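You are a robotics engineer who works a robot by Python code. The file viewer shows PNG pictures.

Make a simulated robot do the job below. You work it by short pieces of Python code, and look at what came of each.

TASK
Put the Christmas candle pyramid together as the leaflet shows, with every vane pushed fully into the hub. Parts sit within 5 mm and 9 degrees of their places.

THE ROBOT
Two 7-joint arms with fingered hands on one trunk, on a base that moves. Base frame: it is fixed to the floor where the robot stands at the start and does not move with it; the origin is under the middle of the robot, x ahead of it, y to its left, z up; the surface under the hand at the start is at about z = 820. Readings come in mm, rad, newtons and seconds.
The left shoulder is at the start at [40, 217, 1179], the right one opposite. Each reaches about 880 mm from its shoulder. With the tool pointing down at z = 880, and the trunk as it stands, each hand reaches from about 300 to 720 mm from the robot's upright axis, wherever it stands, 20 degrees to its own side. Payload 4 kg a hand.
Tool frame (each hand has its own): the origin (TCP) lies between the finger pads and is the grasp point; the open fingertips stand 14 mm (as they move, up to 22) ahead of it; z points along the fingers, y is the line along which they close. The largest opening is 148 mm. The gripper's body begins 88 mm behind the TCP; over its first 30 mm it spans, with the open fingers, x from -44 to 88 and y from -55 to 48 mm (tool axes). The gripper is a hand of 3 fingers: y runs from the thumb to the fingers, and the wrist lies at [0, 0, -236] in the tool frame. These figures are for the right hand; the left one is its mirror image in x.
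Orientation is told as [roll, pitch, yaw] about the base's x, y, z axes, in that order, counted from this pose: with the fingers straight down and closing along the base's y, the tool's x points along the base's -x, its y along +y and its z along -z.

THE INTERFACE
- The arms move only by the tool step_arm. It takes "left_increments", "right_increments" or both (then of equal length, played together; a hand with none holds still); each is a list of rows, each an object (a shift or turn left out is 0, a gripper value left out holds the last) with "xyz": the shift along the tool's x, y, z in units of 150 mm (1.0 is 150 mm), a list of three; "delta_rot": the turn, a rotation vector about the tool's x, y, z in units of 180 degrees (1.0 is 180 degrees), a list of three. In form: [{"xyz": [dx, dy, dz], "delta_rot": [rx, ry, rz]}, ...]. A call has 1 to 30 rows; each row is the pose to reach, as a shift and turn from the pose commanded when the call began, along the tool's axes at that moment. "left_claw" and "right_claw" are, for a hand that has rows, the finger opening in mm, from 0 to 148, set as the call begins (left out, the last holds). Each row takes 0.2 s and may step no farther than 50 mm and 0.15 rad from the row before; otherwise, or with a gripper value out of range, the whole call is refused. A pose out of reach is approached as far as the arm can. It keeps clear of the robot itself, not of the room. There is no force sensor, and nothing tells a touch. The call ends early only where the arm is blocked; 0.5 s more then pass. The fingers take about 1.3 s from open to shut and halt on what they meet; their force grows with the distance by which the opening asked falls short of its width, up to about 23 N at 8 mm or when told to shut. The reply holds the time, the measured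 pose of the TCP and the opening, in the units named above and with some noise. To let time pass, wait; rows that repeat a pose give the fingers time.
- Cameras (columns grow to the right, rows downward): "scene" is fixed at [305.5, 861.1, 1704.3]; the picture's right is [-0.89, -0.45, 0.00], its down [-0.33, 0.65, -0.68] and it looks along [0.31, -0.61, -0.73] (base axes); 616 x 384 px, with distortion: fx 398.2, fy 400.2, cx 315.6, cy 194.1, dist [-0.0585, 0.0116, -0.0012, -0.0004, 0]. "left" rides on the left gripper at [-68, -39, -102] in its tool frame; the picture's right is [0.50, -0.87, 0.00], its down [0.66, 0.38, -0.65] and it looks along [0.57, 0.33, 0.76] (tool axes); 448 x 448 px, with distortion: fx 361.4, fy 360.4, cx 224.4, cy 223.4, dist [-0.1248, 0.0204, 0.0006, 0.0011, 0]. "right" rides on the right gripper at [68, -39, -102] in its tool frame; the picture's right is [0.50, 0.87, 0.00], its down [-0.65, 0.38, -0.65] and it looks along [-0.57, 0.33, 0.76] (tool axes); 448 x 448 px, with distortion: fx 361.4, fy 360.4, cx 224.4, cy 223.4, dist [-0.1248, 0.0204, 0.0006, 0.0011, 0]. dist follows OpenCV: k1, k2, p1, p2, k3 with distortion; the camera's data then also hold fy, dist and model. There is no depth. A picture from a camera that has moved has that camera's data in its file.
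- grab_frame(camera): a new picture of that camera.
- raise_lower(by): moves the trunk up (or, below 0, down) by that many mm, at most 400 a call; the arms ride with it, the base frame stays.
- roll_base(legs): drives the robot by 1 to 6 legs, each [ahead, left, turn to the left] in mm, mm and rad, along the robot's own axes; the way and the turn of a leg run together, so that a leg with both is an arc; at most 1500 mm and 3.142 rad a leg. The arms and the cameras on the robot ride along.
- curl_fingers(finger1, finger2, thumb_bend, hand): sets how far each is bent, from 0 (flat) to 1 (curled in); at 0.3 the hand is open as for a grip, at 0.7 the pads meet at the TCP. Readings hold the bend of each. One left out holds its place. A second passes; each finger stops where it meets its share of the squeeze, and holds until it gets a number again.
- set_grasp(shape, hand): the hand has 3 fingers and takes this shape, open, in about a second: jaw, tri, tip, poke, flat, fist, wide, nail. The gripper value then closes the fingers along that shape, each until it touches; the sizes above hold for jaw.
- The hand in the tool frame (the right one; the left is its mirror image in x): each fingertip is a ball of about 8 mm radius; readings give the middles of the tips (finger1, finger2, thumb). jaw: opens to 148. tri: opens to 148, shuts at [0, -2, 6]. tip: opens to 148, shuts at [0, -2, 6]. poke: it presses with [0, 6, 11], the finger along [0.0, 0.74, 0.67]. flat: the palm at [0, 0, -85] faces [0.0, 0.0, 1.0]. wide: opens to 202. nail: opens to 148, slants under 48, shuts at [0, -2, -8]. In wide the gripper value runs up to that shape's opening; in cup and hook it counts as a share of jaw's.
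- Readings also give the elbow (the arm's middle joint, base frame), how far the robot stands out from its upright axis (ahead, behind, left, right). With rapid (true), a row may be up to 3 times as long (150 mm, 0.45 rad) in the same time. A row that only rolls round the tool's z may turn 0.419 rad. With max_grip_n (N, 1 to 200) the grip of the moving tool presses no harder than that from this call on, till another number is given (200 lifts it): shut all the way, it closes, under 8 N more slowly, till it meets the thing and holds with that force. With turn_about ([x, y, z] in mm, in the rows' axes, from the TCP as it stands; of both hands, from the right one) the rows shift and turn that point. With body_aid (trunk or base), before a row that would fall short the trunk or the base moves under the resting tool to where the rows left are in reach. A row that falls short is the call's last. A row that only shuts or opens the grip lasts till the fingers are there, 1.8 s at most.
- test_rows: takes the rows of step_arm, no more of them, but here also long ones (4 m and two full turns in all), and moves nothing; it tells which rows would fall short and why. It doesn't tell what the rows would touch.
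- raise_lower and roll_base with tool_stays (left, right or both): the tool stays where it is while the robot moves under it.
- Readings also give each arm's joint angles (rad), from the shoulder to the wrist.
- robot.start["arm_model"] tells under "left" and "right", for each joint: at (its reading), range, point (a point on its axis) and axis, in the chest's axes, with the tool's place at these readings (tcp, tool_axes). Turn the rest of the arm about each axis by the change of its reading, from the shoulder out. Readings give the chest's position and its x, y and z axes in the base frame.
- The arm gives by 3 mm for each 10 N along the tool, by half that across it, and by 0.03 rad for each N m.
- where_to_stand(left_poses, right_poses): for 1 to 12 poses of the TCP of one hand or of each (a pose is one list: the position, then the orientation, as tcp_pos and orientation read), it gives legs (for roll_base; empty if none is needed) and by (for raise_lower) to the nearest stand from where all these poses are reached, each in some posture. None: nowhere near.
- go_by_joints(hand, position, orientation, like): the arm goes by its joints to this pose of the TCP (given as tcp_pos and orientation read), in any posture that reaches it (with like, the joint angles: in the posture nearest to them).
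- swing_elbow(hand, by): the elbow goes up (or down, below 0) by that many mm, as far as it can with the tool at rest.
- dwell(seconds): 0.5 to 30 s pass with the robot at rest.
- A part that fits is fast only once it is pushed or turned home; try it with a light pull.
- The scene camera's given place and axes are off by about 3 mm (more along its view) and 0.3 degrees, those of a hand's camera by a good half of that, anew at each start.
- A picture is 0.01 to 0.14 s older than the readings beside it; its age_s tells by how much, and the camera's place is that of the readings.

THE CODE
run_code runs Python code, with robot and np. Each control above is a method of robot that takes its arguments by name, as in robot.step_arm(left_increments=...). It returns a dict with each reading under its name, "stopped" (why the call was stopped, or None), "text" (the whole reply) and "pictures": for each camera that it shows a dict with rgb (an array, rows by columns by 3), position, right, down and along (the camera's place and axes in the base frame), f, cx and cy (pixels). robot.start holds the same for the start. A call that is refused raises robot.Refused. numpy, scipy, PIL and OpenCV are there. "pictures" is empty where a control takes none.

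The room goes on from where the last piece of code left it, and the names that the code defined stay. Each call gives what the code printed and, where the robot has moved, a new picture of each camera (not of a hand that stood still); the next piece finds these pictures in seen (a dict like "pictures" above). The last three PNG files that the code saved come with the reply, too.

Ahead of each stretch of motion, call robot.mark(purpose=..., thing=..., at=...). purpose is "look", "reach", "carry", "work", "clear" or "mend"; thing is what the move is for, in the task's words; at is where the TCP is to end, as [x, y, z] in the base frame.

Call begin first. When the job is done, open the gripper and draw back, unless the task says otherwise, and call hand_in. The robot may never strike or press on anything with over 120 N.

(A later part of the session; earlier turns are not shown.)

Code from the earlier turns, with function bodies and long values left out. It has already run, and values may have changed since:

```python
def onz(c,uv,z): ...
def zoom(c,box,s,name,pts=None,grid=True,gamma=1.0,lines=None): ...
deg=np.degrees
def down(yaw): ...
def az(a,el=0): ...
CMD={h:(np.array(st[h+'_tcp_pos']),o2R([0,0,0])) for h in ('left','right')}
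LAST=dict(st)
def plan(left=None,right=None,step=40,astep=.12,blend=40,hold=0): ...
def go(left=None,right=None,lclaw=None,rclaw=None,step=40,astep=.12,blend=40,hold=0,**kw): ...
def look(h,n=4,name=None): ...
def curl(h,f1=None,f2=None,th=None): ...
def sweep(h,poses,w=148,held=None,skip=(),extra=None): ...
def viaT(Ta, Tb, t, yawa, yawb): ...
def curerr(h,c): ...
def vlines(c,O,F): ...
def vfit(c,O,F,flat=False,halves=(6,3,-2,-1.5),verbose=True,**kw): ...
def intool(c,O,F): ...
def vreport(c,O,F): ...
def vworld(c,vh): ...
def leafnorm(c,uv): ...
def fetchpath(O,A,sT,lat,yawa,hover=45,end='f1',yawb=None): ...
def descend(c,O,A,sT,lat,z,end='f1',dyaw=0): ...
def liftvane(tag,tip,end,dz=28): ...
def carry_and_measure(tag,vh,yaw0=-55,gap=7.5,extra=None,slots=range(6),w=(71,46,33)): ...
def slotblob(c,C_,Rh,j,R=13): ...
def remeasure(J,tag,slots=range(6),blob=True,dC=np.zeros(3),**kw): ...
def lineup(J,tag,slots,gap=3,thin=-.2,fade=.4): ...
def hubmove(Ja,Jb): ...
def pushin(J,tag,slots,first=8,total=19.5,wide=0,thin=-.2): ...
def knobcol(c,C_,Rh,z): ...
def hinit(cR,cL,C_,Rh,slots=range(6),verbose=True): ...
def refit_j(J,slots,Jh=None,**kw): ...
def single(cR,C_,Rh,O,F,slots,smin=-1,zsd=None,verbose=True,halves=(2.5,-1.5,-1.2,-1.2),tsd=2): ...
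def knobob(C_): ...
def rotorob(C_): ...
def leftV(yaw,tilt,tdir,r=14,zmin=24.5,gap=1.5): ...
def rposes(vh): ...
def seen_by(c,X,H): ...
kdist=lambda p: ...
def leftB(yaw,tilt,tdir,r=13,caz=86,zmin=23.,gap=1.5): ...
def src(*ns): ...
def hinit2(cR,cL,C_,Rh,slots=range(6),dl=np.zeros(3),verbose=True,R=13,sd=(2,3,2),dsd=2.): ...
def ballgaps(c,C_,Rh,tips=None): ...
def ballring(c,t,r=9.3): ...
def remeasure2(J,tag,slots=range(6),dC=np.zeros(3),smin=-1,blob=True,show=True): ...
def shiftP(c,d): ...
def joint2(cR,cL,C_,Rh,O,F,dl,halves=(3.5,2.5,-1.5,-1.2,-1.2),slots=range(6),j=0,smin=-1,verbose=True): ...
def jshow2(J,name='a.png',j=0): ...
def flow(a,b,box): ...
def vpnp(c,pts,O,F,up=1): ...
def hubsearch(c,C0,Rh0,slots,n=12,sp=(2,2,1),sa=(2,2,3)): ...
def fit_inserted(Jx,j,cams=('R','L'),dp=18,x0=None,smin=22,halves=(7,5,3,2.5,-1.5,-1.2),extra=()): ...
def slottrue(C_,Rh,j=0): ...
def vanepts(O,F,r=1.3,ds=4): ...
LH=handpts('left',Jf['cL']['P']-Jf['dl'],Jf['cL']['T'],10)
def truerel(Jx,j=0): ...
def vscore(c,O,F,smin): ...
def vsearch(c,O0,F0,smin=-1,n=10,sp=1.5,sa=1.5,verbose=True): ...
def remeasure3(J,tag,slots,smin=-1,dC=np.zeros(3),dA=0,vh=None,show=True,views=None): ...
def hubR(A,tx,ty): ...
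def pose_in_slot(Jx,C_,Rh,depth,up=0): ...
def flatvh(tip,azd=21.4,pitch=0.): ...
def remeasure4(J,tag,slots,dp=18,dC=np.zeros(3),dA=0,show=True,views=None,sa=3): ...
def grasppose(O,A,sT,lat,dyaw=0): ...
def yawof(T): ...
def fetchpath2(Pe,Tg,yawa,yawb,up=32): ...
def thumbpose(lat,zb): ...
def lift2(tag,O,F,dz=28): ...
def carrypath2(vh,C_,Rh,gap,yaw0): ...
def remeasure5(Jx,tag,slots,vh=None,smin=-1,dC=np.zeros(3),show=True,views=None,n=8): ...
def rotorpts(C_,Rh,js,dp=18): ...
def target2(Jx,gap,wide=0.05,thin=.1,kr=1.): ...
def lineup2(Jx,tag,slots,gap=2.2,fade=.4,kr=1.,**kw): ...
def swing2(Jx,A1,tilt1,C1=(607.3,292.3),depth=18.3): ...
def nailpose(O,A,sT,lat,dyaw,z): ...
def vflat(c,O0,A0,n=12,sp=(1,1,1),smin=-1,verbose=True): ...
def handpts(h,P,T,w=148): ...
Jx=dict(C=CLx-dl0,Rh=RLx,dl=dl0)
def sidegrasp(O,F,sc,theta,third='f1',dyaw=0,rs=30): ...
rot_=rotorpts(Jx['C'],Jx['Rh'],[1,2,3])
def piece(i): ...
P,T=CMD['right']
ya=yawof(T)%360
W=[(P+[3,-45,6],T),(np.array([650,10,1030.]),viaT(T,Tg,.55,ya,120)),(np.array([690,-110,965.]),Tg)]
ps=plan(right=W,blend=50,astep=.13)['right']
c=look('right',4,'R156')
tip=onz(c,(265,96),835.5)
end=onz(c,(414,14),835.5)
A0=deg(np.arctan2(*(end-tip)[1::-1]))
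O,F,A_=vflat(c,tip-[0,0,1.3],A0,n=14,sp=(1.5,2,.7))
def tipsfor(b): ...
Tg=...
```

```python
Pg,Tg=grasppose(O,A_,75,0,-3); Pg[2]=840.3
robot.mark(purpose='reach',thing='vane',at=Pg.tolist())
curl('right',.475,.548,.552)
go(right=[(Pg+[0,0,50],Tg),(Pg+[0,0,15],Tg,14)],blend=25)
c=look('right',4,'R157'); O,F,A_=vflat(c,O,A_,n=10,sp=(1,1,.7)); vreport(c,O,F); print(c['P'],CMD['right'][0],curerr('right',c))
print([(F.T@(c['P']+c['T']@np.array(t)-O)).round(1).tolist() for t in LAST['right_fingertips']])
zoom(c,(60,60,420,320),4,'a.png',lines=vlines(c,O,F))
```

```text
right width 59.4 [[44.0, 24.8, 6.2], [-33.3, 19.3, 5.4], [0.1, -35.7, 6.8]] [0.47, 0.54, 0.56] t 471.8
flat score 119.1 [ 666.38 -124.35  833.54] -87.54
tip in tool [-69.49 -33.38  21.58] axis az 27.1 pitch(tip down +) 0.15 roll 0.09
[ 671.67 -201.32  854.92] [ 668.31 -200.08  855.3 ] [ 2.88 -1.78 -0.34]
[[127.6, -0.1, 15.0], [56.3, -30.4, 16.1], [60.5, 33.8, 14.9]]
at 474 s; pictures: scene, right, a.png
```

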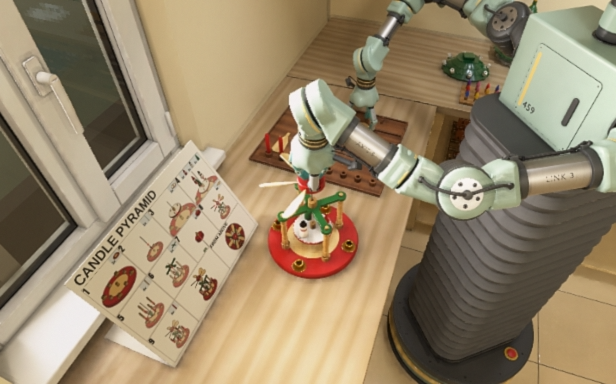

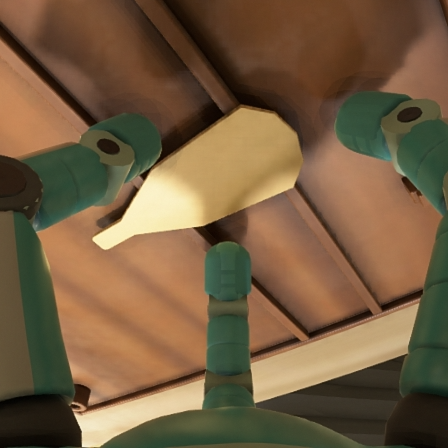

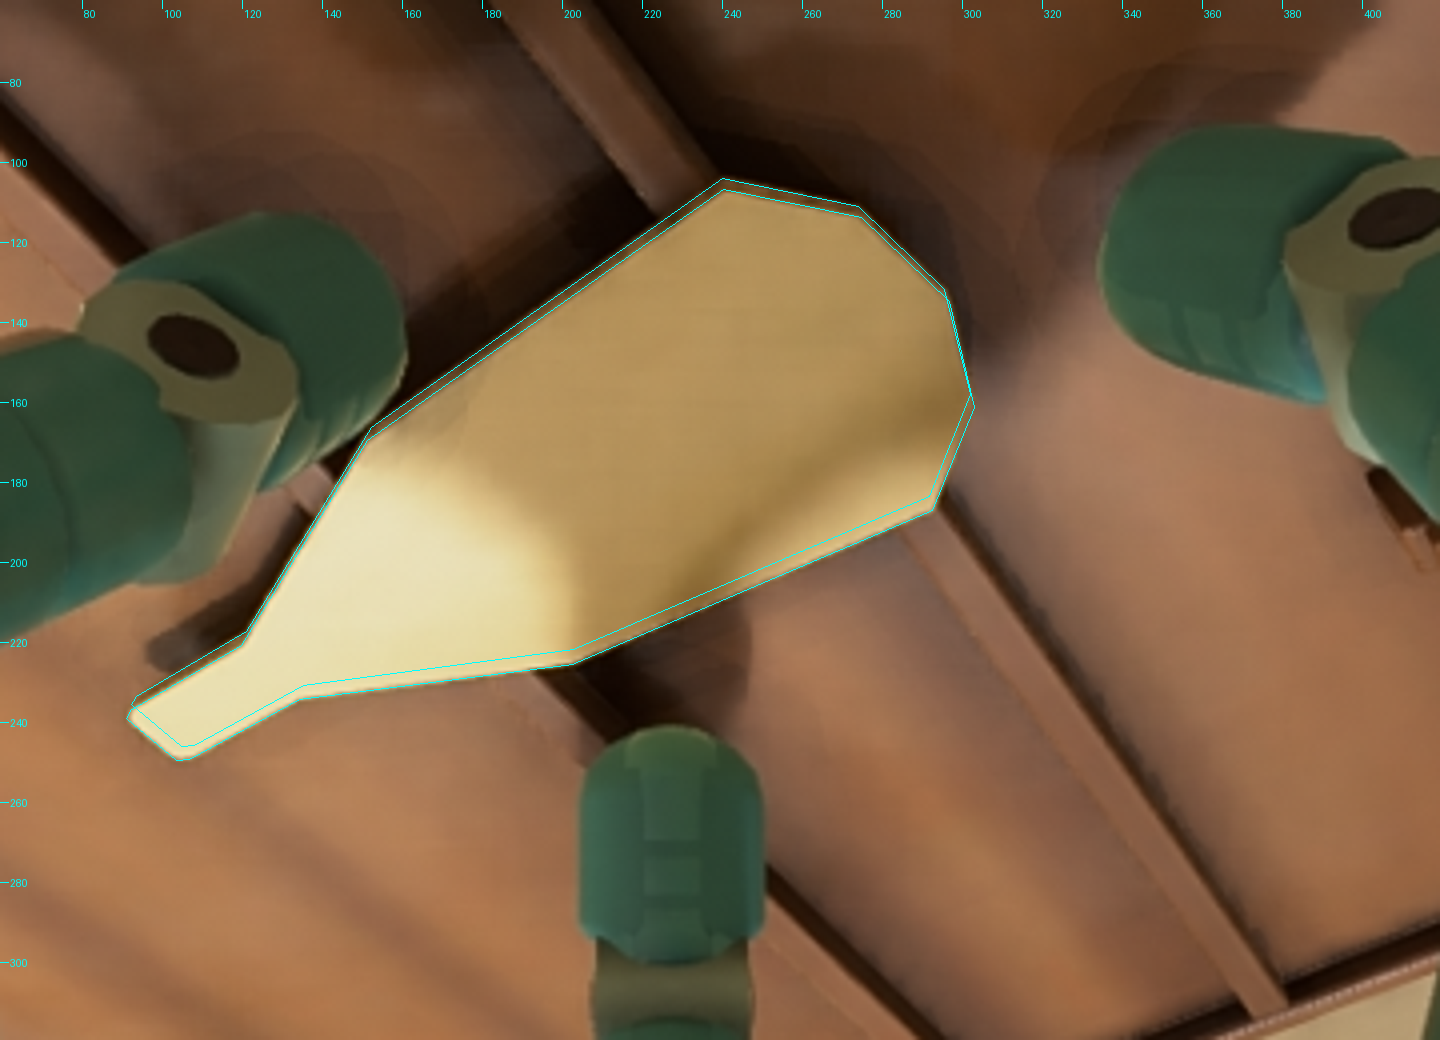

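```python
Pg,Tg=grasppose(O,A_,75,0,-3); Pg[2]=O[2]+7.0
d=(CMD['right'][0]-c['P'])+.6*curerr('right',c); print(d,Pg)
robot.mark(purpose='reach',thing='vane',at=(Pg+d).tolist())
go(right=[(Pg+d,Tg,5)],astep=.08)
c=look('right',3,'R158'); O,F,A_=vflat(c,O,A_,n=6,sp=(.7,.7,.4)); vreport(c,O,F); print(c['P'])
print([(F.T@(c['P']+c['T']@np.array(t)-O)).round(1).tolist() for t in LAST['right_fingertips']])
```

```text
[-1.64  0.17  0.18] [ 669.61 -199.28  840.54]
flat score 118.9 [ 665.79 -124.44  834.06] -87.47
tip in tool [-67.17 -34.41   7.46] axis az 27.02 pitch(tip down +) 0.08 roll 0.14
[ 669.   -199.85  841.42]
[[125.9, -2.2, 1.1], [54.6, -32.5, 2.1], [58.9, 31.7, 0.8]]
at 475 s; pictures: scene, right
```

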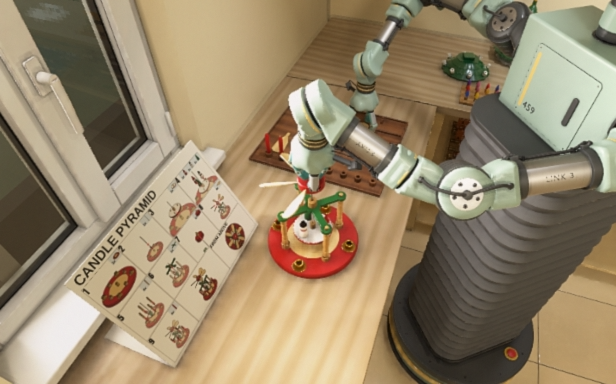

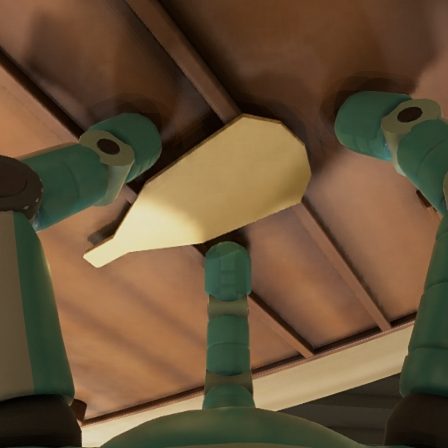

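```python
P,T=CMD['right']
robot.mark(purpose='reach',thing='vane',at=(P+[0,0,.5]).tolist())
go(right=[(P+[0,0,.5],T,3)],max_grip_n=15)
curl('right',.533,.602,.607)
c=look('right',3,'R159'); O,F=vsearch(c,O,F,n=8,sp=1.5,sa=2); vreport(c,O,F); print(c['P'])
print([(F.T@(c['P']+c['T']@np.array(t)-O)).round(1).tolist() for t in LAST['right_fingertips']])
zoom(c,(60,60,420,320),4,'a.png',lines=vlines(c,O,F))
```

```text
right width 43.3 [[33.8, 20.3, 6.1], [-24.0, 14.7, 5.8], [0.3, -28.7, 6.3]] [0.53, 0.59, 0.59] t 477.3
vane score 71.8
tip in tool [-66.04 -31.82   7.72] axis az 25.53 pitch(tip down +) 0.53 roll 2.69
[ 669.36 -198.73  842.03]
[[112.6, -4.0, 0.8], [58.0, -23.8, 2.5], [61.2, 25.8, -0.4]]
at 477 s; pictures: scene, right, a.png
```

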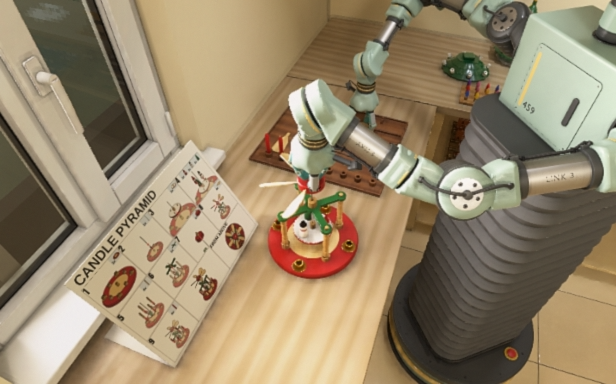

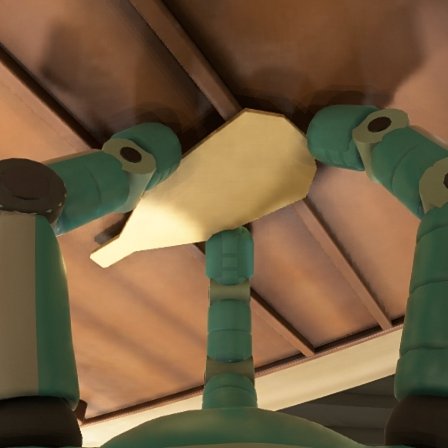

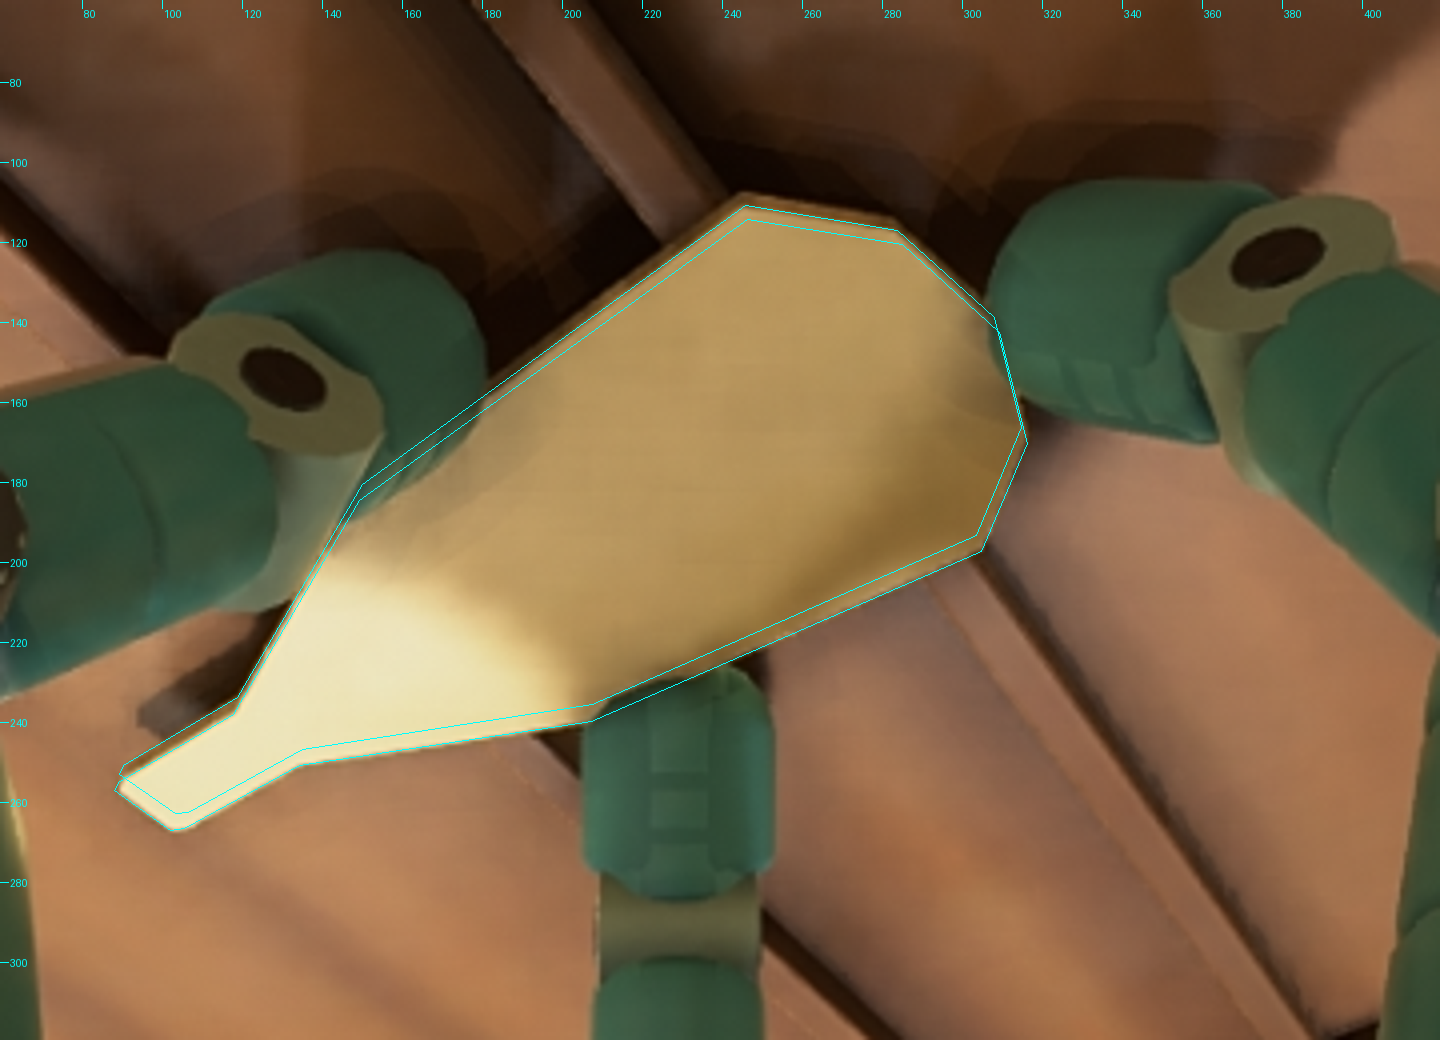

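```python
vh=lift2(160,O,F)
c=R160; O,F=vsearch(c,*vworld(c,flatvh((-66,-33,7.3),26.5)),n=16,sp=1,sa=1.5); vreport(c,O,F); vh=intool(c,O,F)
print([(F.T@(c['P']+c['T']@np.array(t)-O)).round(1).tolist() for t in LAST['right_fingertips']],LAST['right_bend'])
zoom(c,(60,60,420,320),4,'a.png',lines=vlines(c,O,F))
```

```text
vane score 97.0
tip in tool [-66.04 -31.58   7.8 ] axis az 25.32 pitch(tip down +) -0.13 roll -0.43
vane score 82.7
tip in tool [-66.37 -31.31   6.7 ] axis az 25.1 pitch(tip down +) -0.83 roll 0.38
[[34.2, 18.9, 5.9], [-24.0, 14.7, 5.8], [-0.4, -27.2, 5.5]] [[112.3, -2.8, 2.4], [57.9, -23.7, 1.9], [61.5, 24.3, 1.9]]
vane score 83.0
tip in tool [-66.36 -31.31   6.69] axis az 25.09 pitch(tip down +) -0.81 roll 0.42
[[112.3, -2.8, 2.4], [57.9, -23.7, 1.9], [61.5, 24.3, 1.9]] [0.53, 0.59, 0.59]
at 479 s; pictures: scene, right, a.png
```

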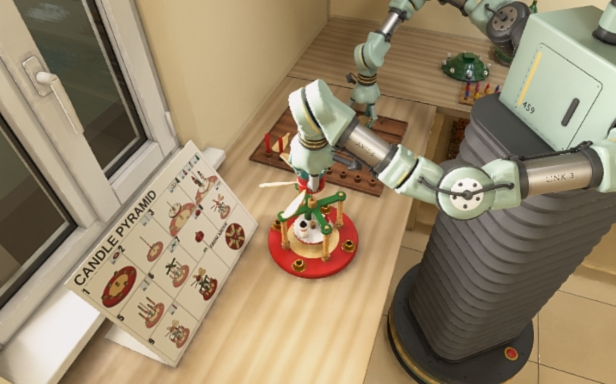

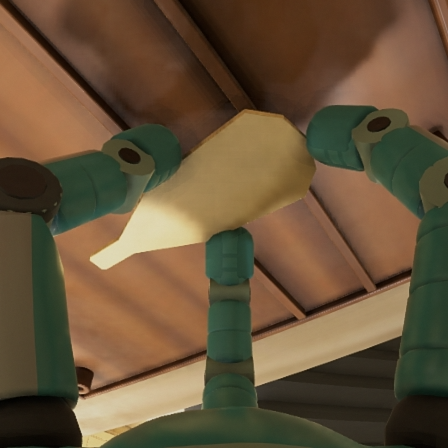

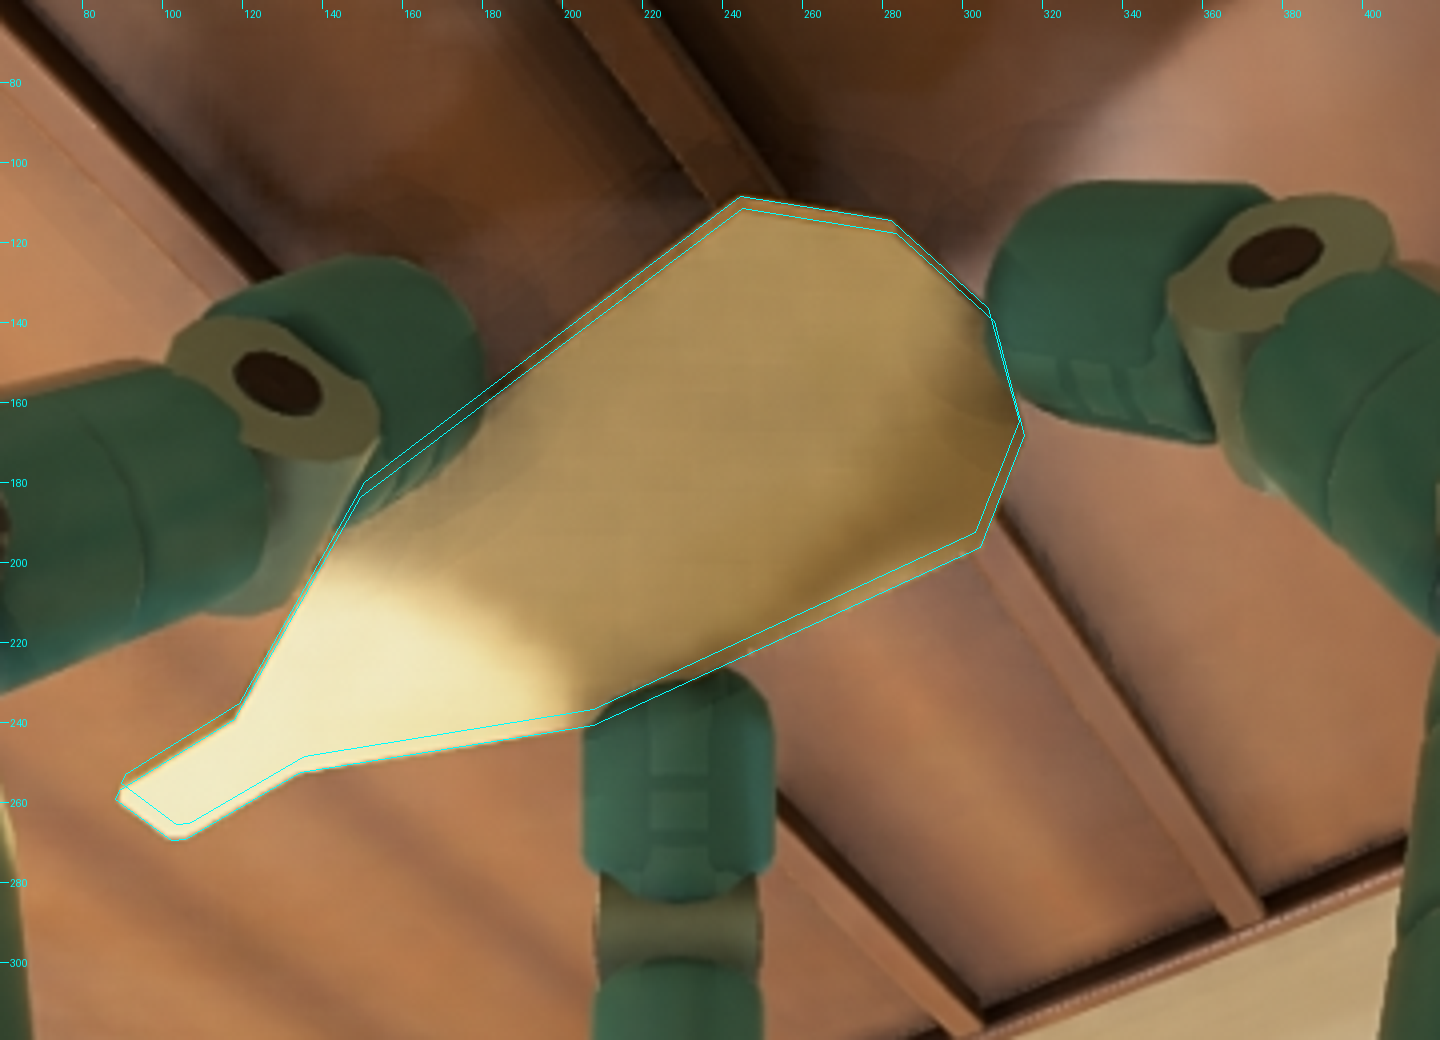

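```python
import time
def watch(vh,n=3,dt=.8):
    for i in range(n):
        r=robot.grab_frame(camera='right'); t=r.get('time')
        c=look('right',3); O,F=vfit(c,*vworld(c,vh),halves=(2.5,-1.5,-1.2),verbose=False); print(t,end=' '); vreport(c,O,F)
        if i<n-1: time.sleep(dt)
    return intool(c,O,F)
vh=watch(vh)
```

```text
None tip in tool [-66.38 -31.3    6.72] axis az 25.09 pitch(tip down +) -0.84 roll 0.32
None tip in tool [-66.39 -31.3    6.72] axis az 25.1 pitch(tip down +) -0.86 roll 0.34
None tip in tool [-66.38 -31.31   6.71] axis az 25.11 pitch(tip down +) -0.86 roll 0.31
at 479 s; pictures: none, as the robot has not moved
```

```python
yaw0=yawof(CMD['right'][1])%360
W=carrypath2(vh,Jx['C'],Jx['Rh'],7.5,yaw0); ps=plan(right=W,blend=50,astep=.13)['right']
sweep('right',ps,w=[62,42,40],skip=('santa','tree','snow','disc','shaft'),extra={'rotor':rot_,'LH':LH})
robot.mark(purpose='carry',thing='vane',at=W[-1][0].tolist())
go(right=W,blend=50,astep=.13)
J=remeasure5(Jx,161,[0,4,5],vh=vh)
```

```text
closest [('LH', (np.float64(46.8), 15)), ('hub', (np.float64(49.7), 15)), ('rotor', (np.float64(58.6), 15)), ('pa', (np.float64(73.3), 15)), ('cross', (np.float64(74.1), 15))] of 16
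vane score 81.3
score 85.5 96 hub [ 609.9  286.8 1045.5] az 272.6 tilt [4.7 1.1]
hub in right cam 53.6 [ 608.5  292.2 1045.6]
n [104, 41, 63, 97] slot pts [12, 36] rms [0.59, 1.26, 0.45, 0.48] dl [ 1.5 -5.6 -0.3]
hub [ 608.5  292.3 1045.5] az 272.3 tilt [4.8 1.3] vane az 272.8 line offset -0.4
tip in slot [gap,wide,thin] [5.17 0.97 1.84] +- [0.09 0.11 0.13] [roll,pitch,yaw] [ 0.9 -5.4  3.7] +- [0.4 0.2 0.2]
tip in tool [-66.49 -31.46   6.77] axis az 25.02 pitch(tip down +) -0.44 roll 1.06
TRUE tip [5.35 0.65 1.39] mouth [0.   0.63 1.34] rot [ 0.9 -0.5  0.2] vane elev 7.6
balls [(160, np.float64(28.3), np.float64(3.9)), (86, np.float64(30.3), np.float64(0.9)), (121, np.float64(23.5), np.float64(15.5))] t 482.9
at 483 s; pictures: scene, right, a.png
```

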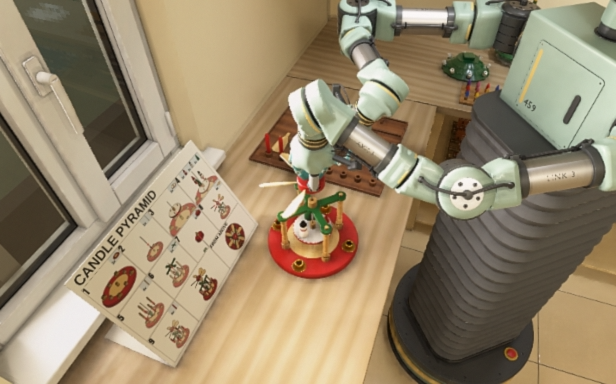

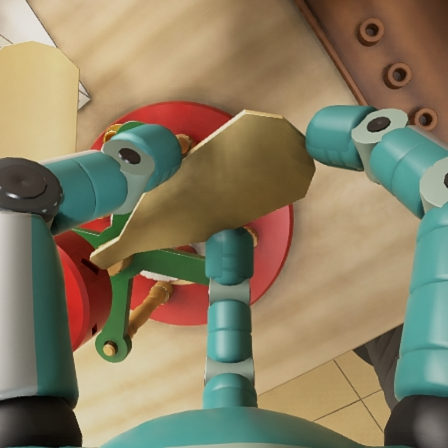

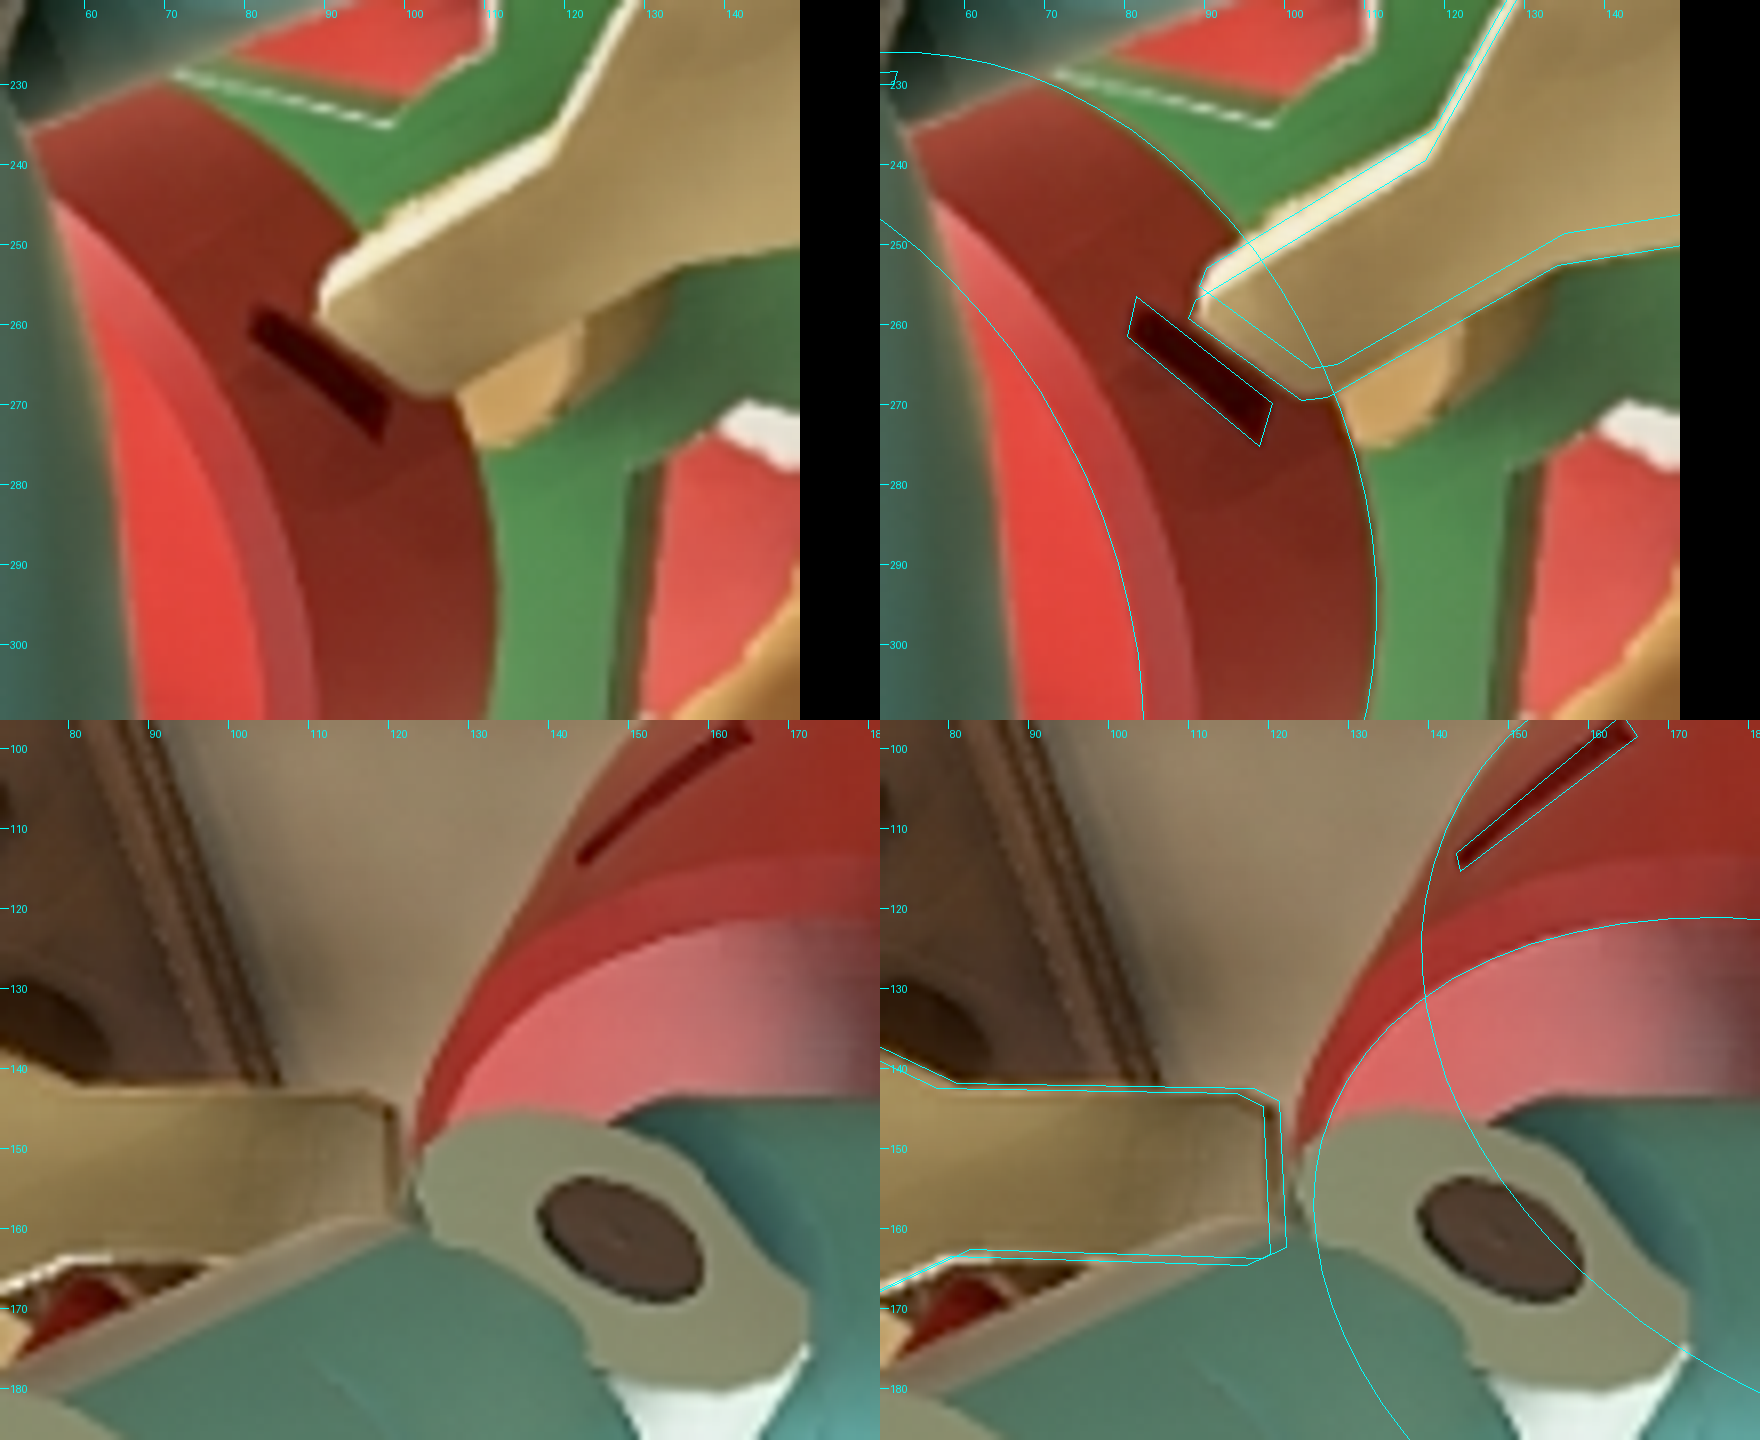

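```python
J=lineup2(J,162,[0,4,5],gap=2.0)
```

```text
vane score 82.0
score 86.3 97 hub [ 609.7  287.2 1045.7] az 272.6 tilt [4.6 1.2]
hub in right cam 49.6 [ 608.7  291.8 1045. ]
n [100, 35, 58, 97] slot pts [5, 36] rms [0.62, 0.93, 0.52, 0.44] dl [ 0.9 -4.4  0.6]
hub [ 608.8  291.6 1045.2] az 272.5 tilt [4.5 1.3] vane az 272.8 line offset -0.3
tip in slot [gap,wide,thin] [1.96 0.35 0.85] +- [0.12 0.12 0.14] [roll,pitch,yaw] [ 0.3 -5.1  3.4] +- [0.4 0.2 0.1]
tip in tool [-66.53 -31.35   6.89] axis az 24.87 pitch(tip down +) -0.23 roll 1.08
TRUE tip [2.04 0.23 0.68] mouth [0.   0.23 0.67] rot [ 0.3 -0.2 -0. ] vane elev 7.2
balls [(160, np.float64(27.9), np.float64(3.3)), (85, np.float64(29.8), np.float64(0.4)), (121, np.float64(23.1), np.float64(15.1))] t 483.9
at 484 s; pictures: scene, right, a.png
```

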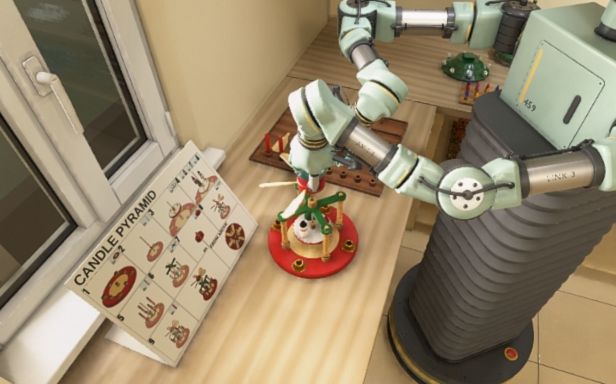

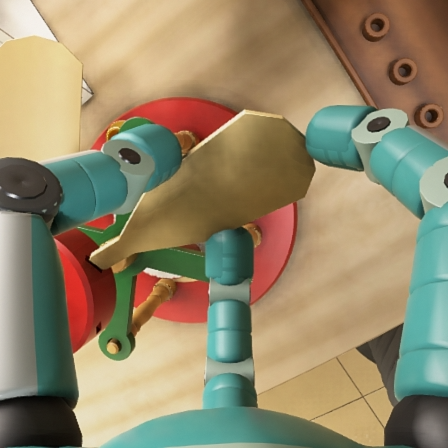

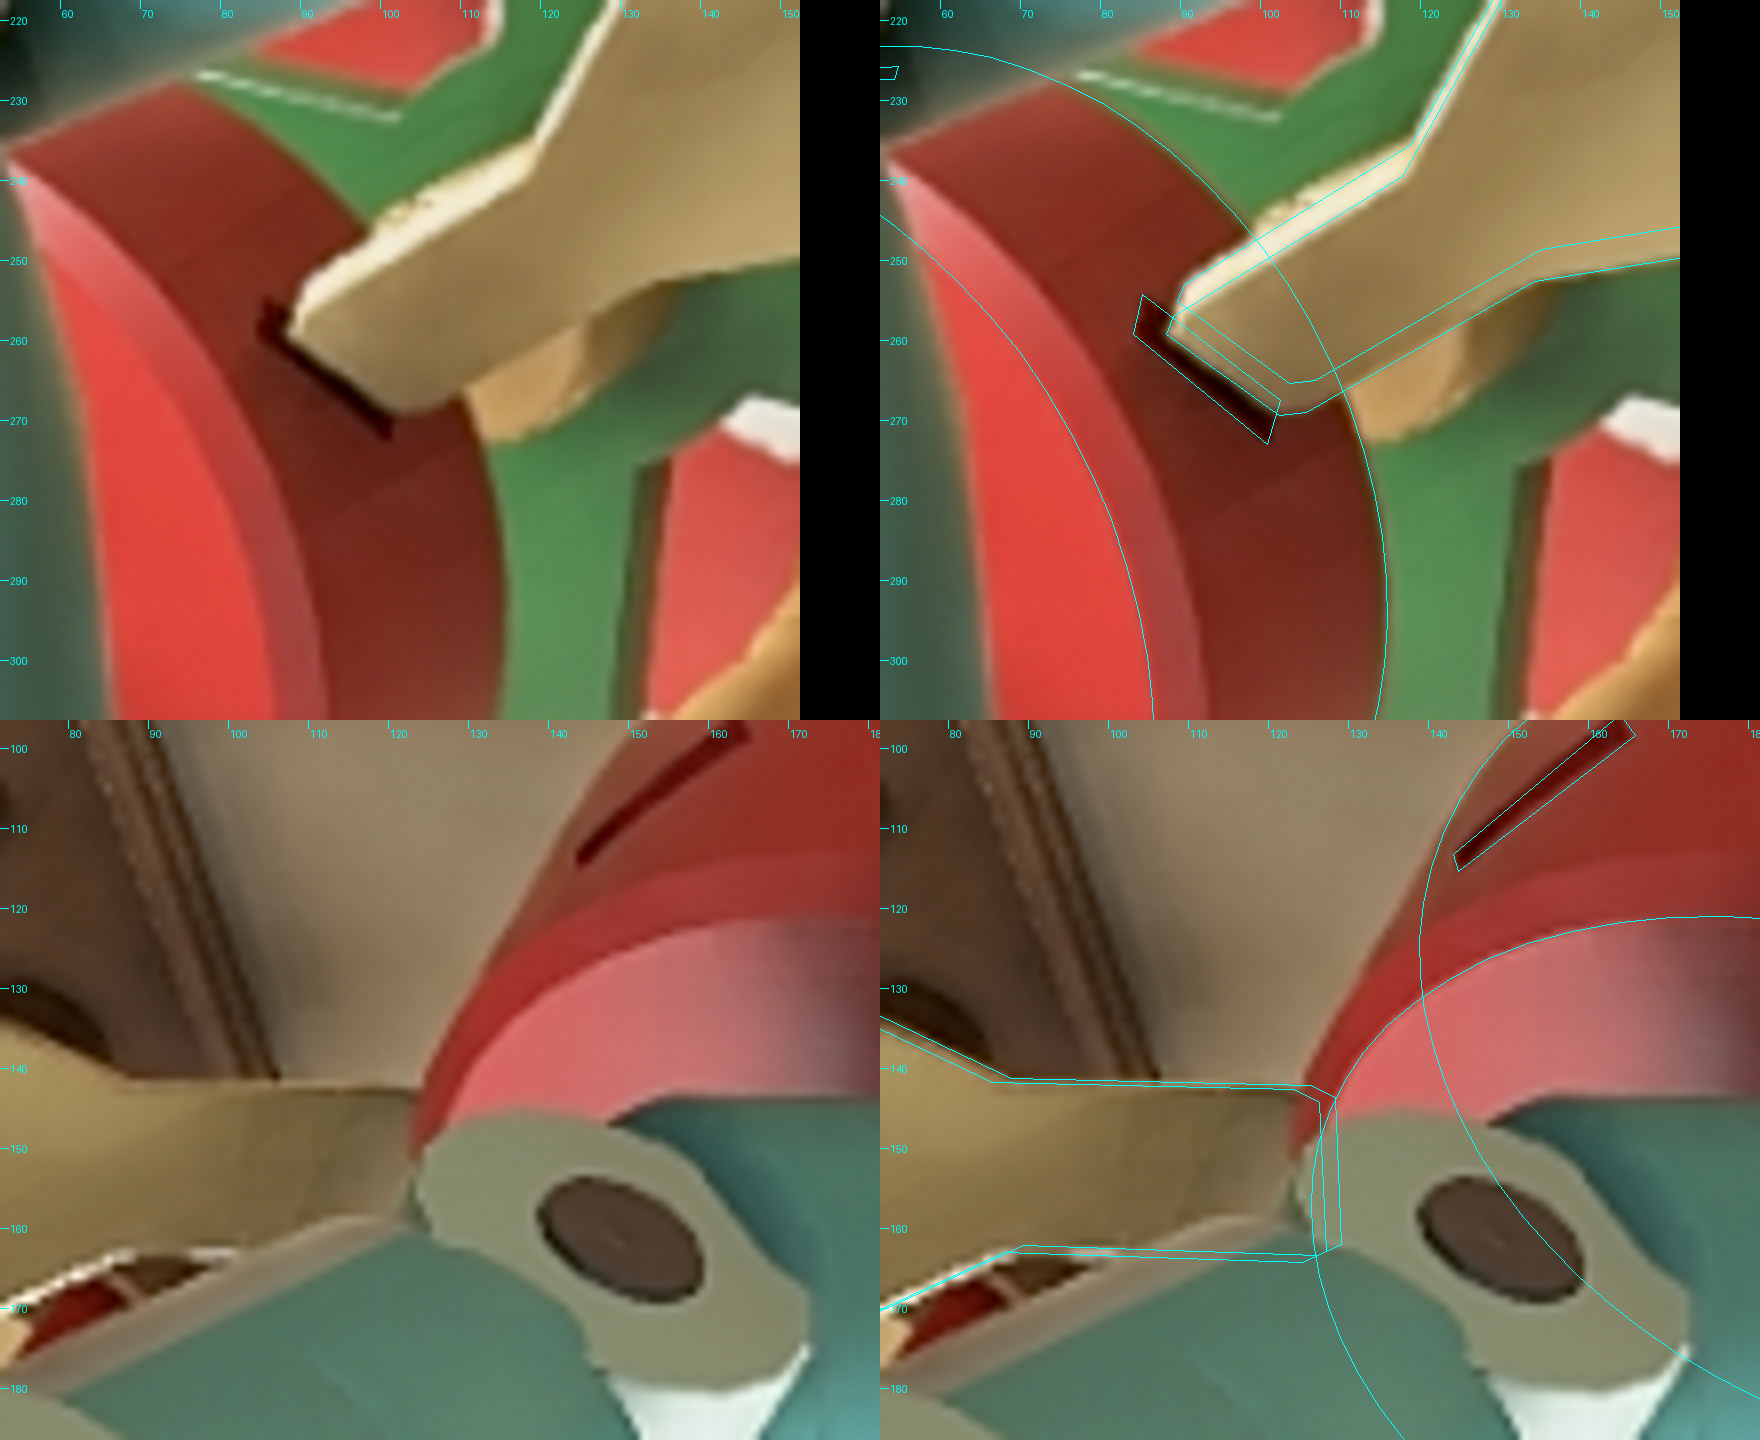

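```python
J=lineup2(J,163,[0,4,5],gap=1.0,fade=0,kr=0)
```

```text
vane score 82.9
score 86.6 97 hub [ 609.7  287.2 1045.5] az 272.6 tilt [4.6 1.2]
hub in right cam 55.0 [ 610.1  292.2 1044.1]
n [101, 36, 62, 96] slot pts [7, 36] rms [0.59, 0.95, 0.5, 0.38] dl [-0.4 -4.8  1. ]
hub [ 610.2  291.9 1044.4] az 272.4 tilt [4.6 1.3] vane az 272.8 line offset -0.3
tip in slot [gap,wide,thin] [1.66 0.15 0.42] +- [0.12 0.12 0.14] [roll,pitch,yaw] [ 0.  -5.   3.3] +- [0.4 0.2 0.1]
tip in tool [-66.57 -31.37   6.91] axis az 24.97 pitch(tip down +) -0.39 roll 0.79
TRUE tip [1.69 0.05 0.28] mouth [0.   0.05 0.28] rot [ 0.  -0.1 -0.1] vane elev 7.2
balls [(160, np.float64(28.2), np.float64(3.6)), (85, np.float64(30.2), np.float64(0.7)), (121, np.float64(23.4), np.float64(15.3))] t 484.4
at 484 s; pictures: scene, a.png
```

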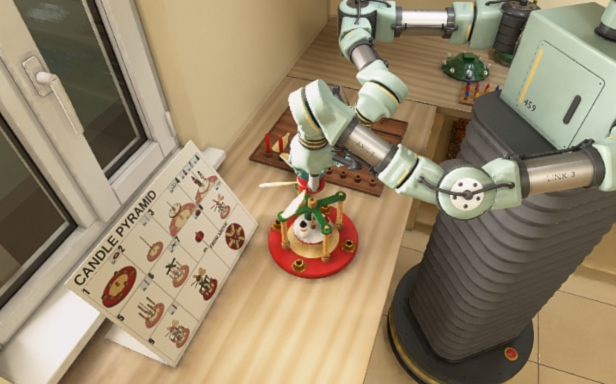

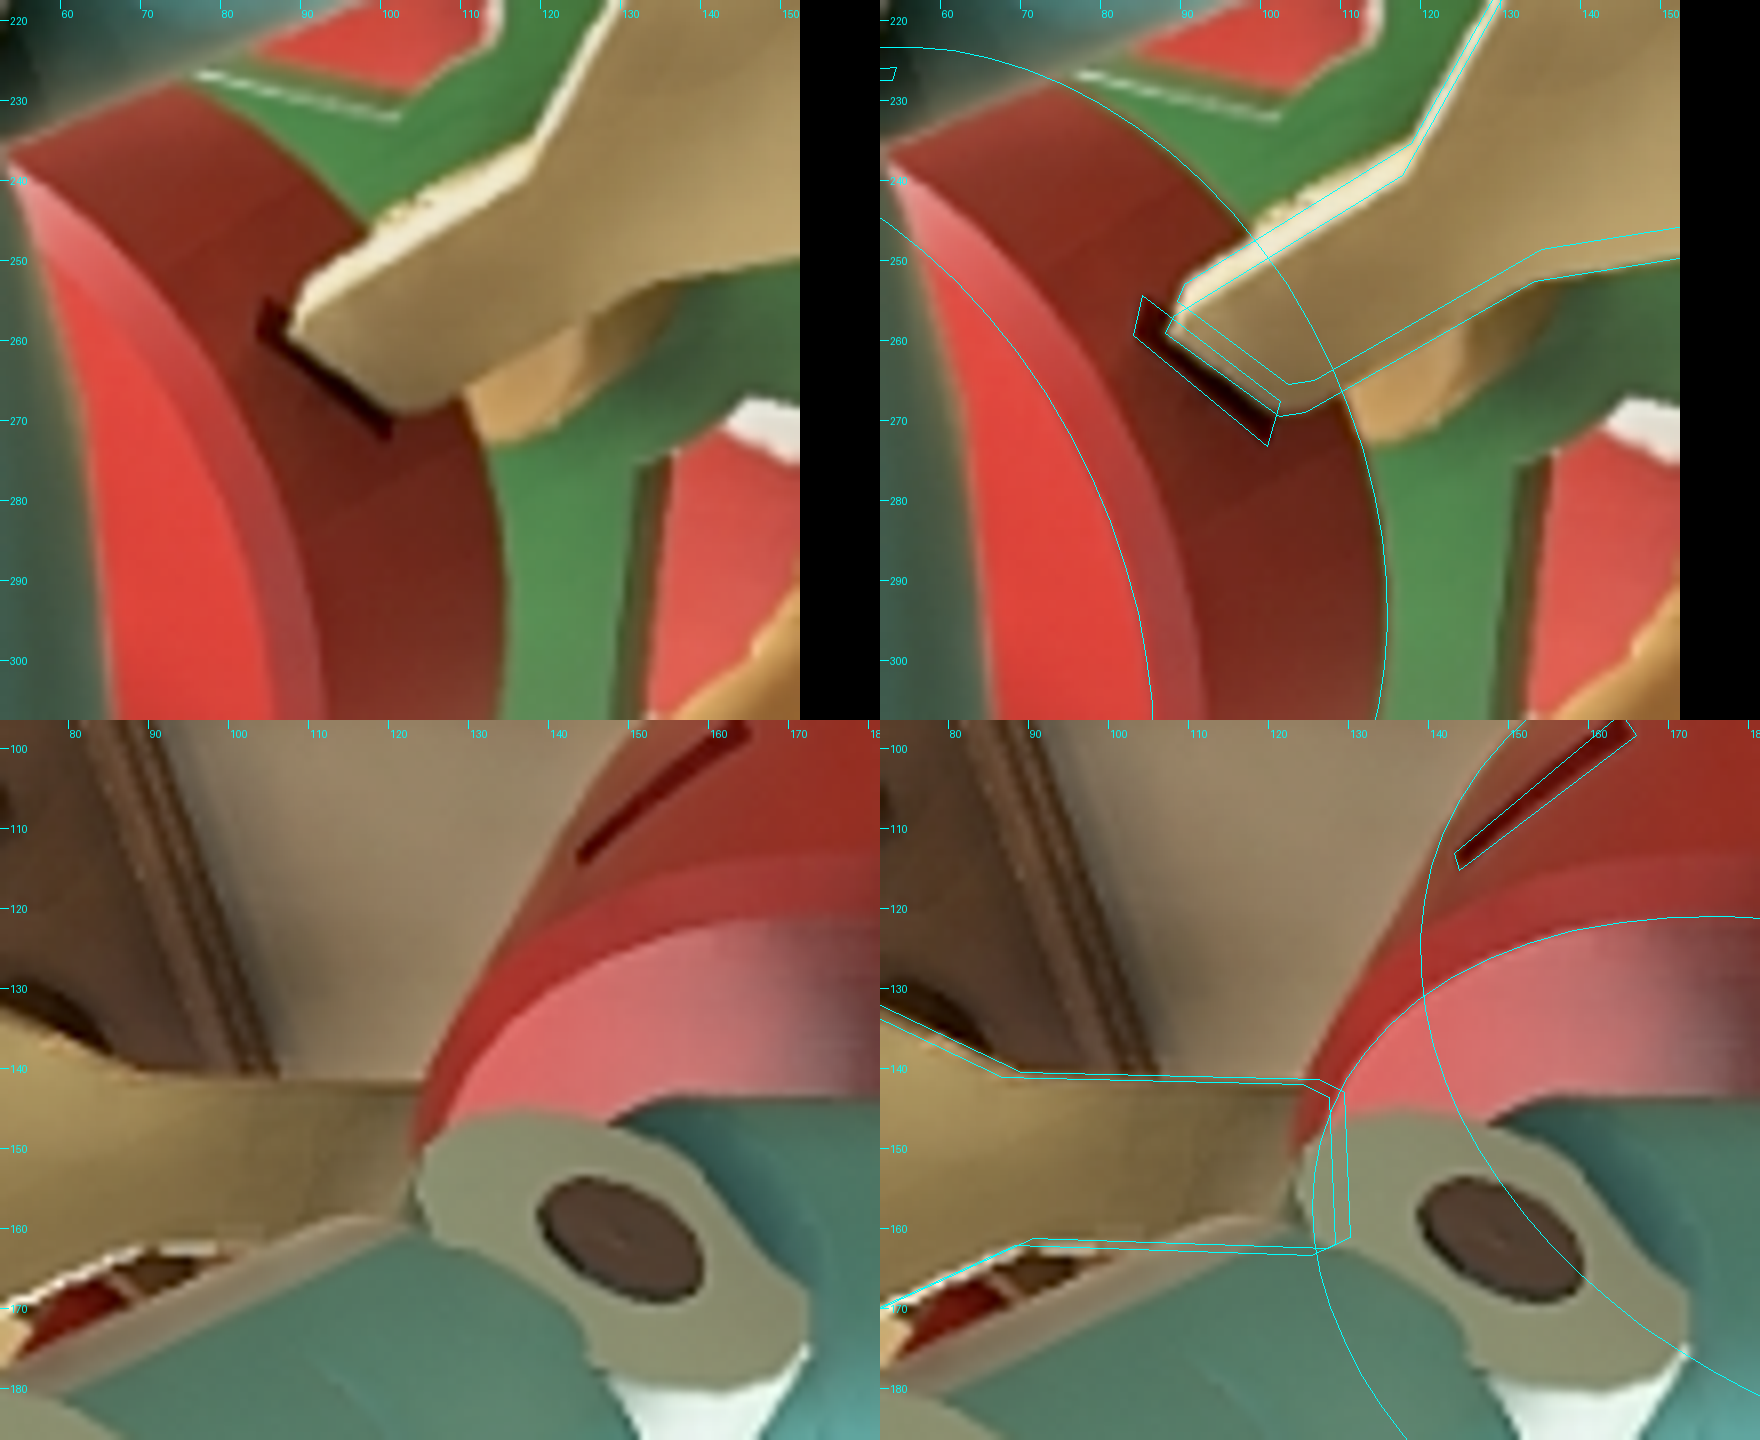

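```python
J=remeasure5(J,164,[0,4,5],n=3,show=False)
P0,T0=CMD['right']; P1,_,Ft=target2(J,.4,kr=0,wide=0); P2,_,_=target2(J,-1,kr=0,wide=.05); P3,_,_=target2(J,-9,kr=0)
print(Ft.T@(P1-P0),Ft.T@(P3-P0))
robot.mark(purpose='work',thing='vane',at=(P3-Ft[:,0]*10).tolist())
go(right=[(P1,T0,.9),(P2,T0,1.),(P3,T0,2.)],blend=.1)
J=remeasure5(J,165,[4,5],smin=11,n=5)
```

```text
vane score 82.1
score 86.3 97 hub [ 609.7  287.2 1045.6] az 272.5 tilt [4.6 1.2]
hub in right cam 52.7 [ 610.2  291.9 1044.5]
n [99, 37, 61, 96] slot pts [7, 36] rms [0.57, 0.93, 0.5, 0.4] dl [-0.4 -4.8  1.1]
hub [ 610.2  291.9 1044.4] az 272.4 tilt [4.6 1.4] vane az 272.8 line offset -0.3
tip in slot [gap,wide,thin] [1.66 0.15 0.42] +- [0.12 0.12 0.14] [roll,pitch,yaw] [ 0.1 -5.   3.3] +- [0.4 0.2 0.1]
tip in tool [-66.56 -31.37   6.91] axis az 24.95 pitch(tip down +) -0.36 roll 0.82
TRUE tip [1.7  0.05 0.28] mouth [0.   0.05 0.27] rot [ 0.1 -0.1 -0.1] vane elev 7.2
balls [(160, np.float64(28.1), np.float64(3.6)), (85, np.float64(30.2), np.float64(0.6)), (121, np.float64(23.4), np.float64(15.3))] t 484.4
[-1.3  -0.05 -0.18] [-10.7    0.    -0.18]
vane score 70.3
score 83.9 95 hub [ 610.1  287.7 1045.3] az 272.5 tilt [5.2 0. ]
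hub in right cam 53.5 [ 609.1  293.1 1044.4]
n [86, 28, 60, 96] slot pts [0, 36] rms [0.54, 0.66, 0.38, 0.53] dl [ 0.8 -5.2  1.1]
hub [ 609.2  293.  1044.5] az 272.5 tilt [5.  0.1] vane az 272.9 line offset -0.5
tip in slot [gap,wide,thin] [-7.91 -0.75 -0.56] +- [0.13 0.13 0.16] [roll,pitch,yaw] [ 0.6 -5.6  3.8] +- [0.4 0.3 0.2]
tip in tool [-66.43 -31.48   6.25] axis az 25.09 pitch(tip down +) -0.88 roll 0.93
TRUE tip [-7.96 -0.27  0.12] mouth [-0.   -0.23  0.22] rot [ 0.6 -0.7  0.3] vane elev 6.6
balls [(162, np.float64(27.7), np.float64(3.9)), (86, np.float64(29.6), np.float64(0.4)), (122, np.float64(22.5), np.float64(15.5))] t 486.4
at 486 s; pictures: scene, right, a.png
```

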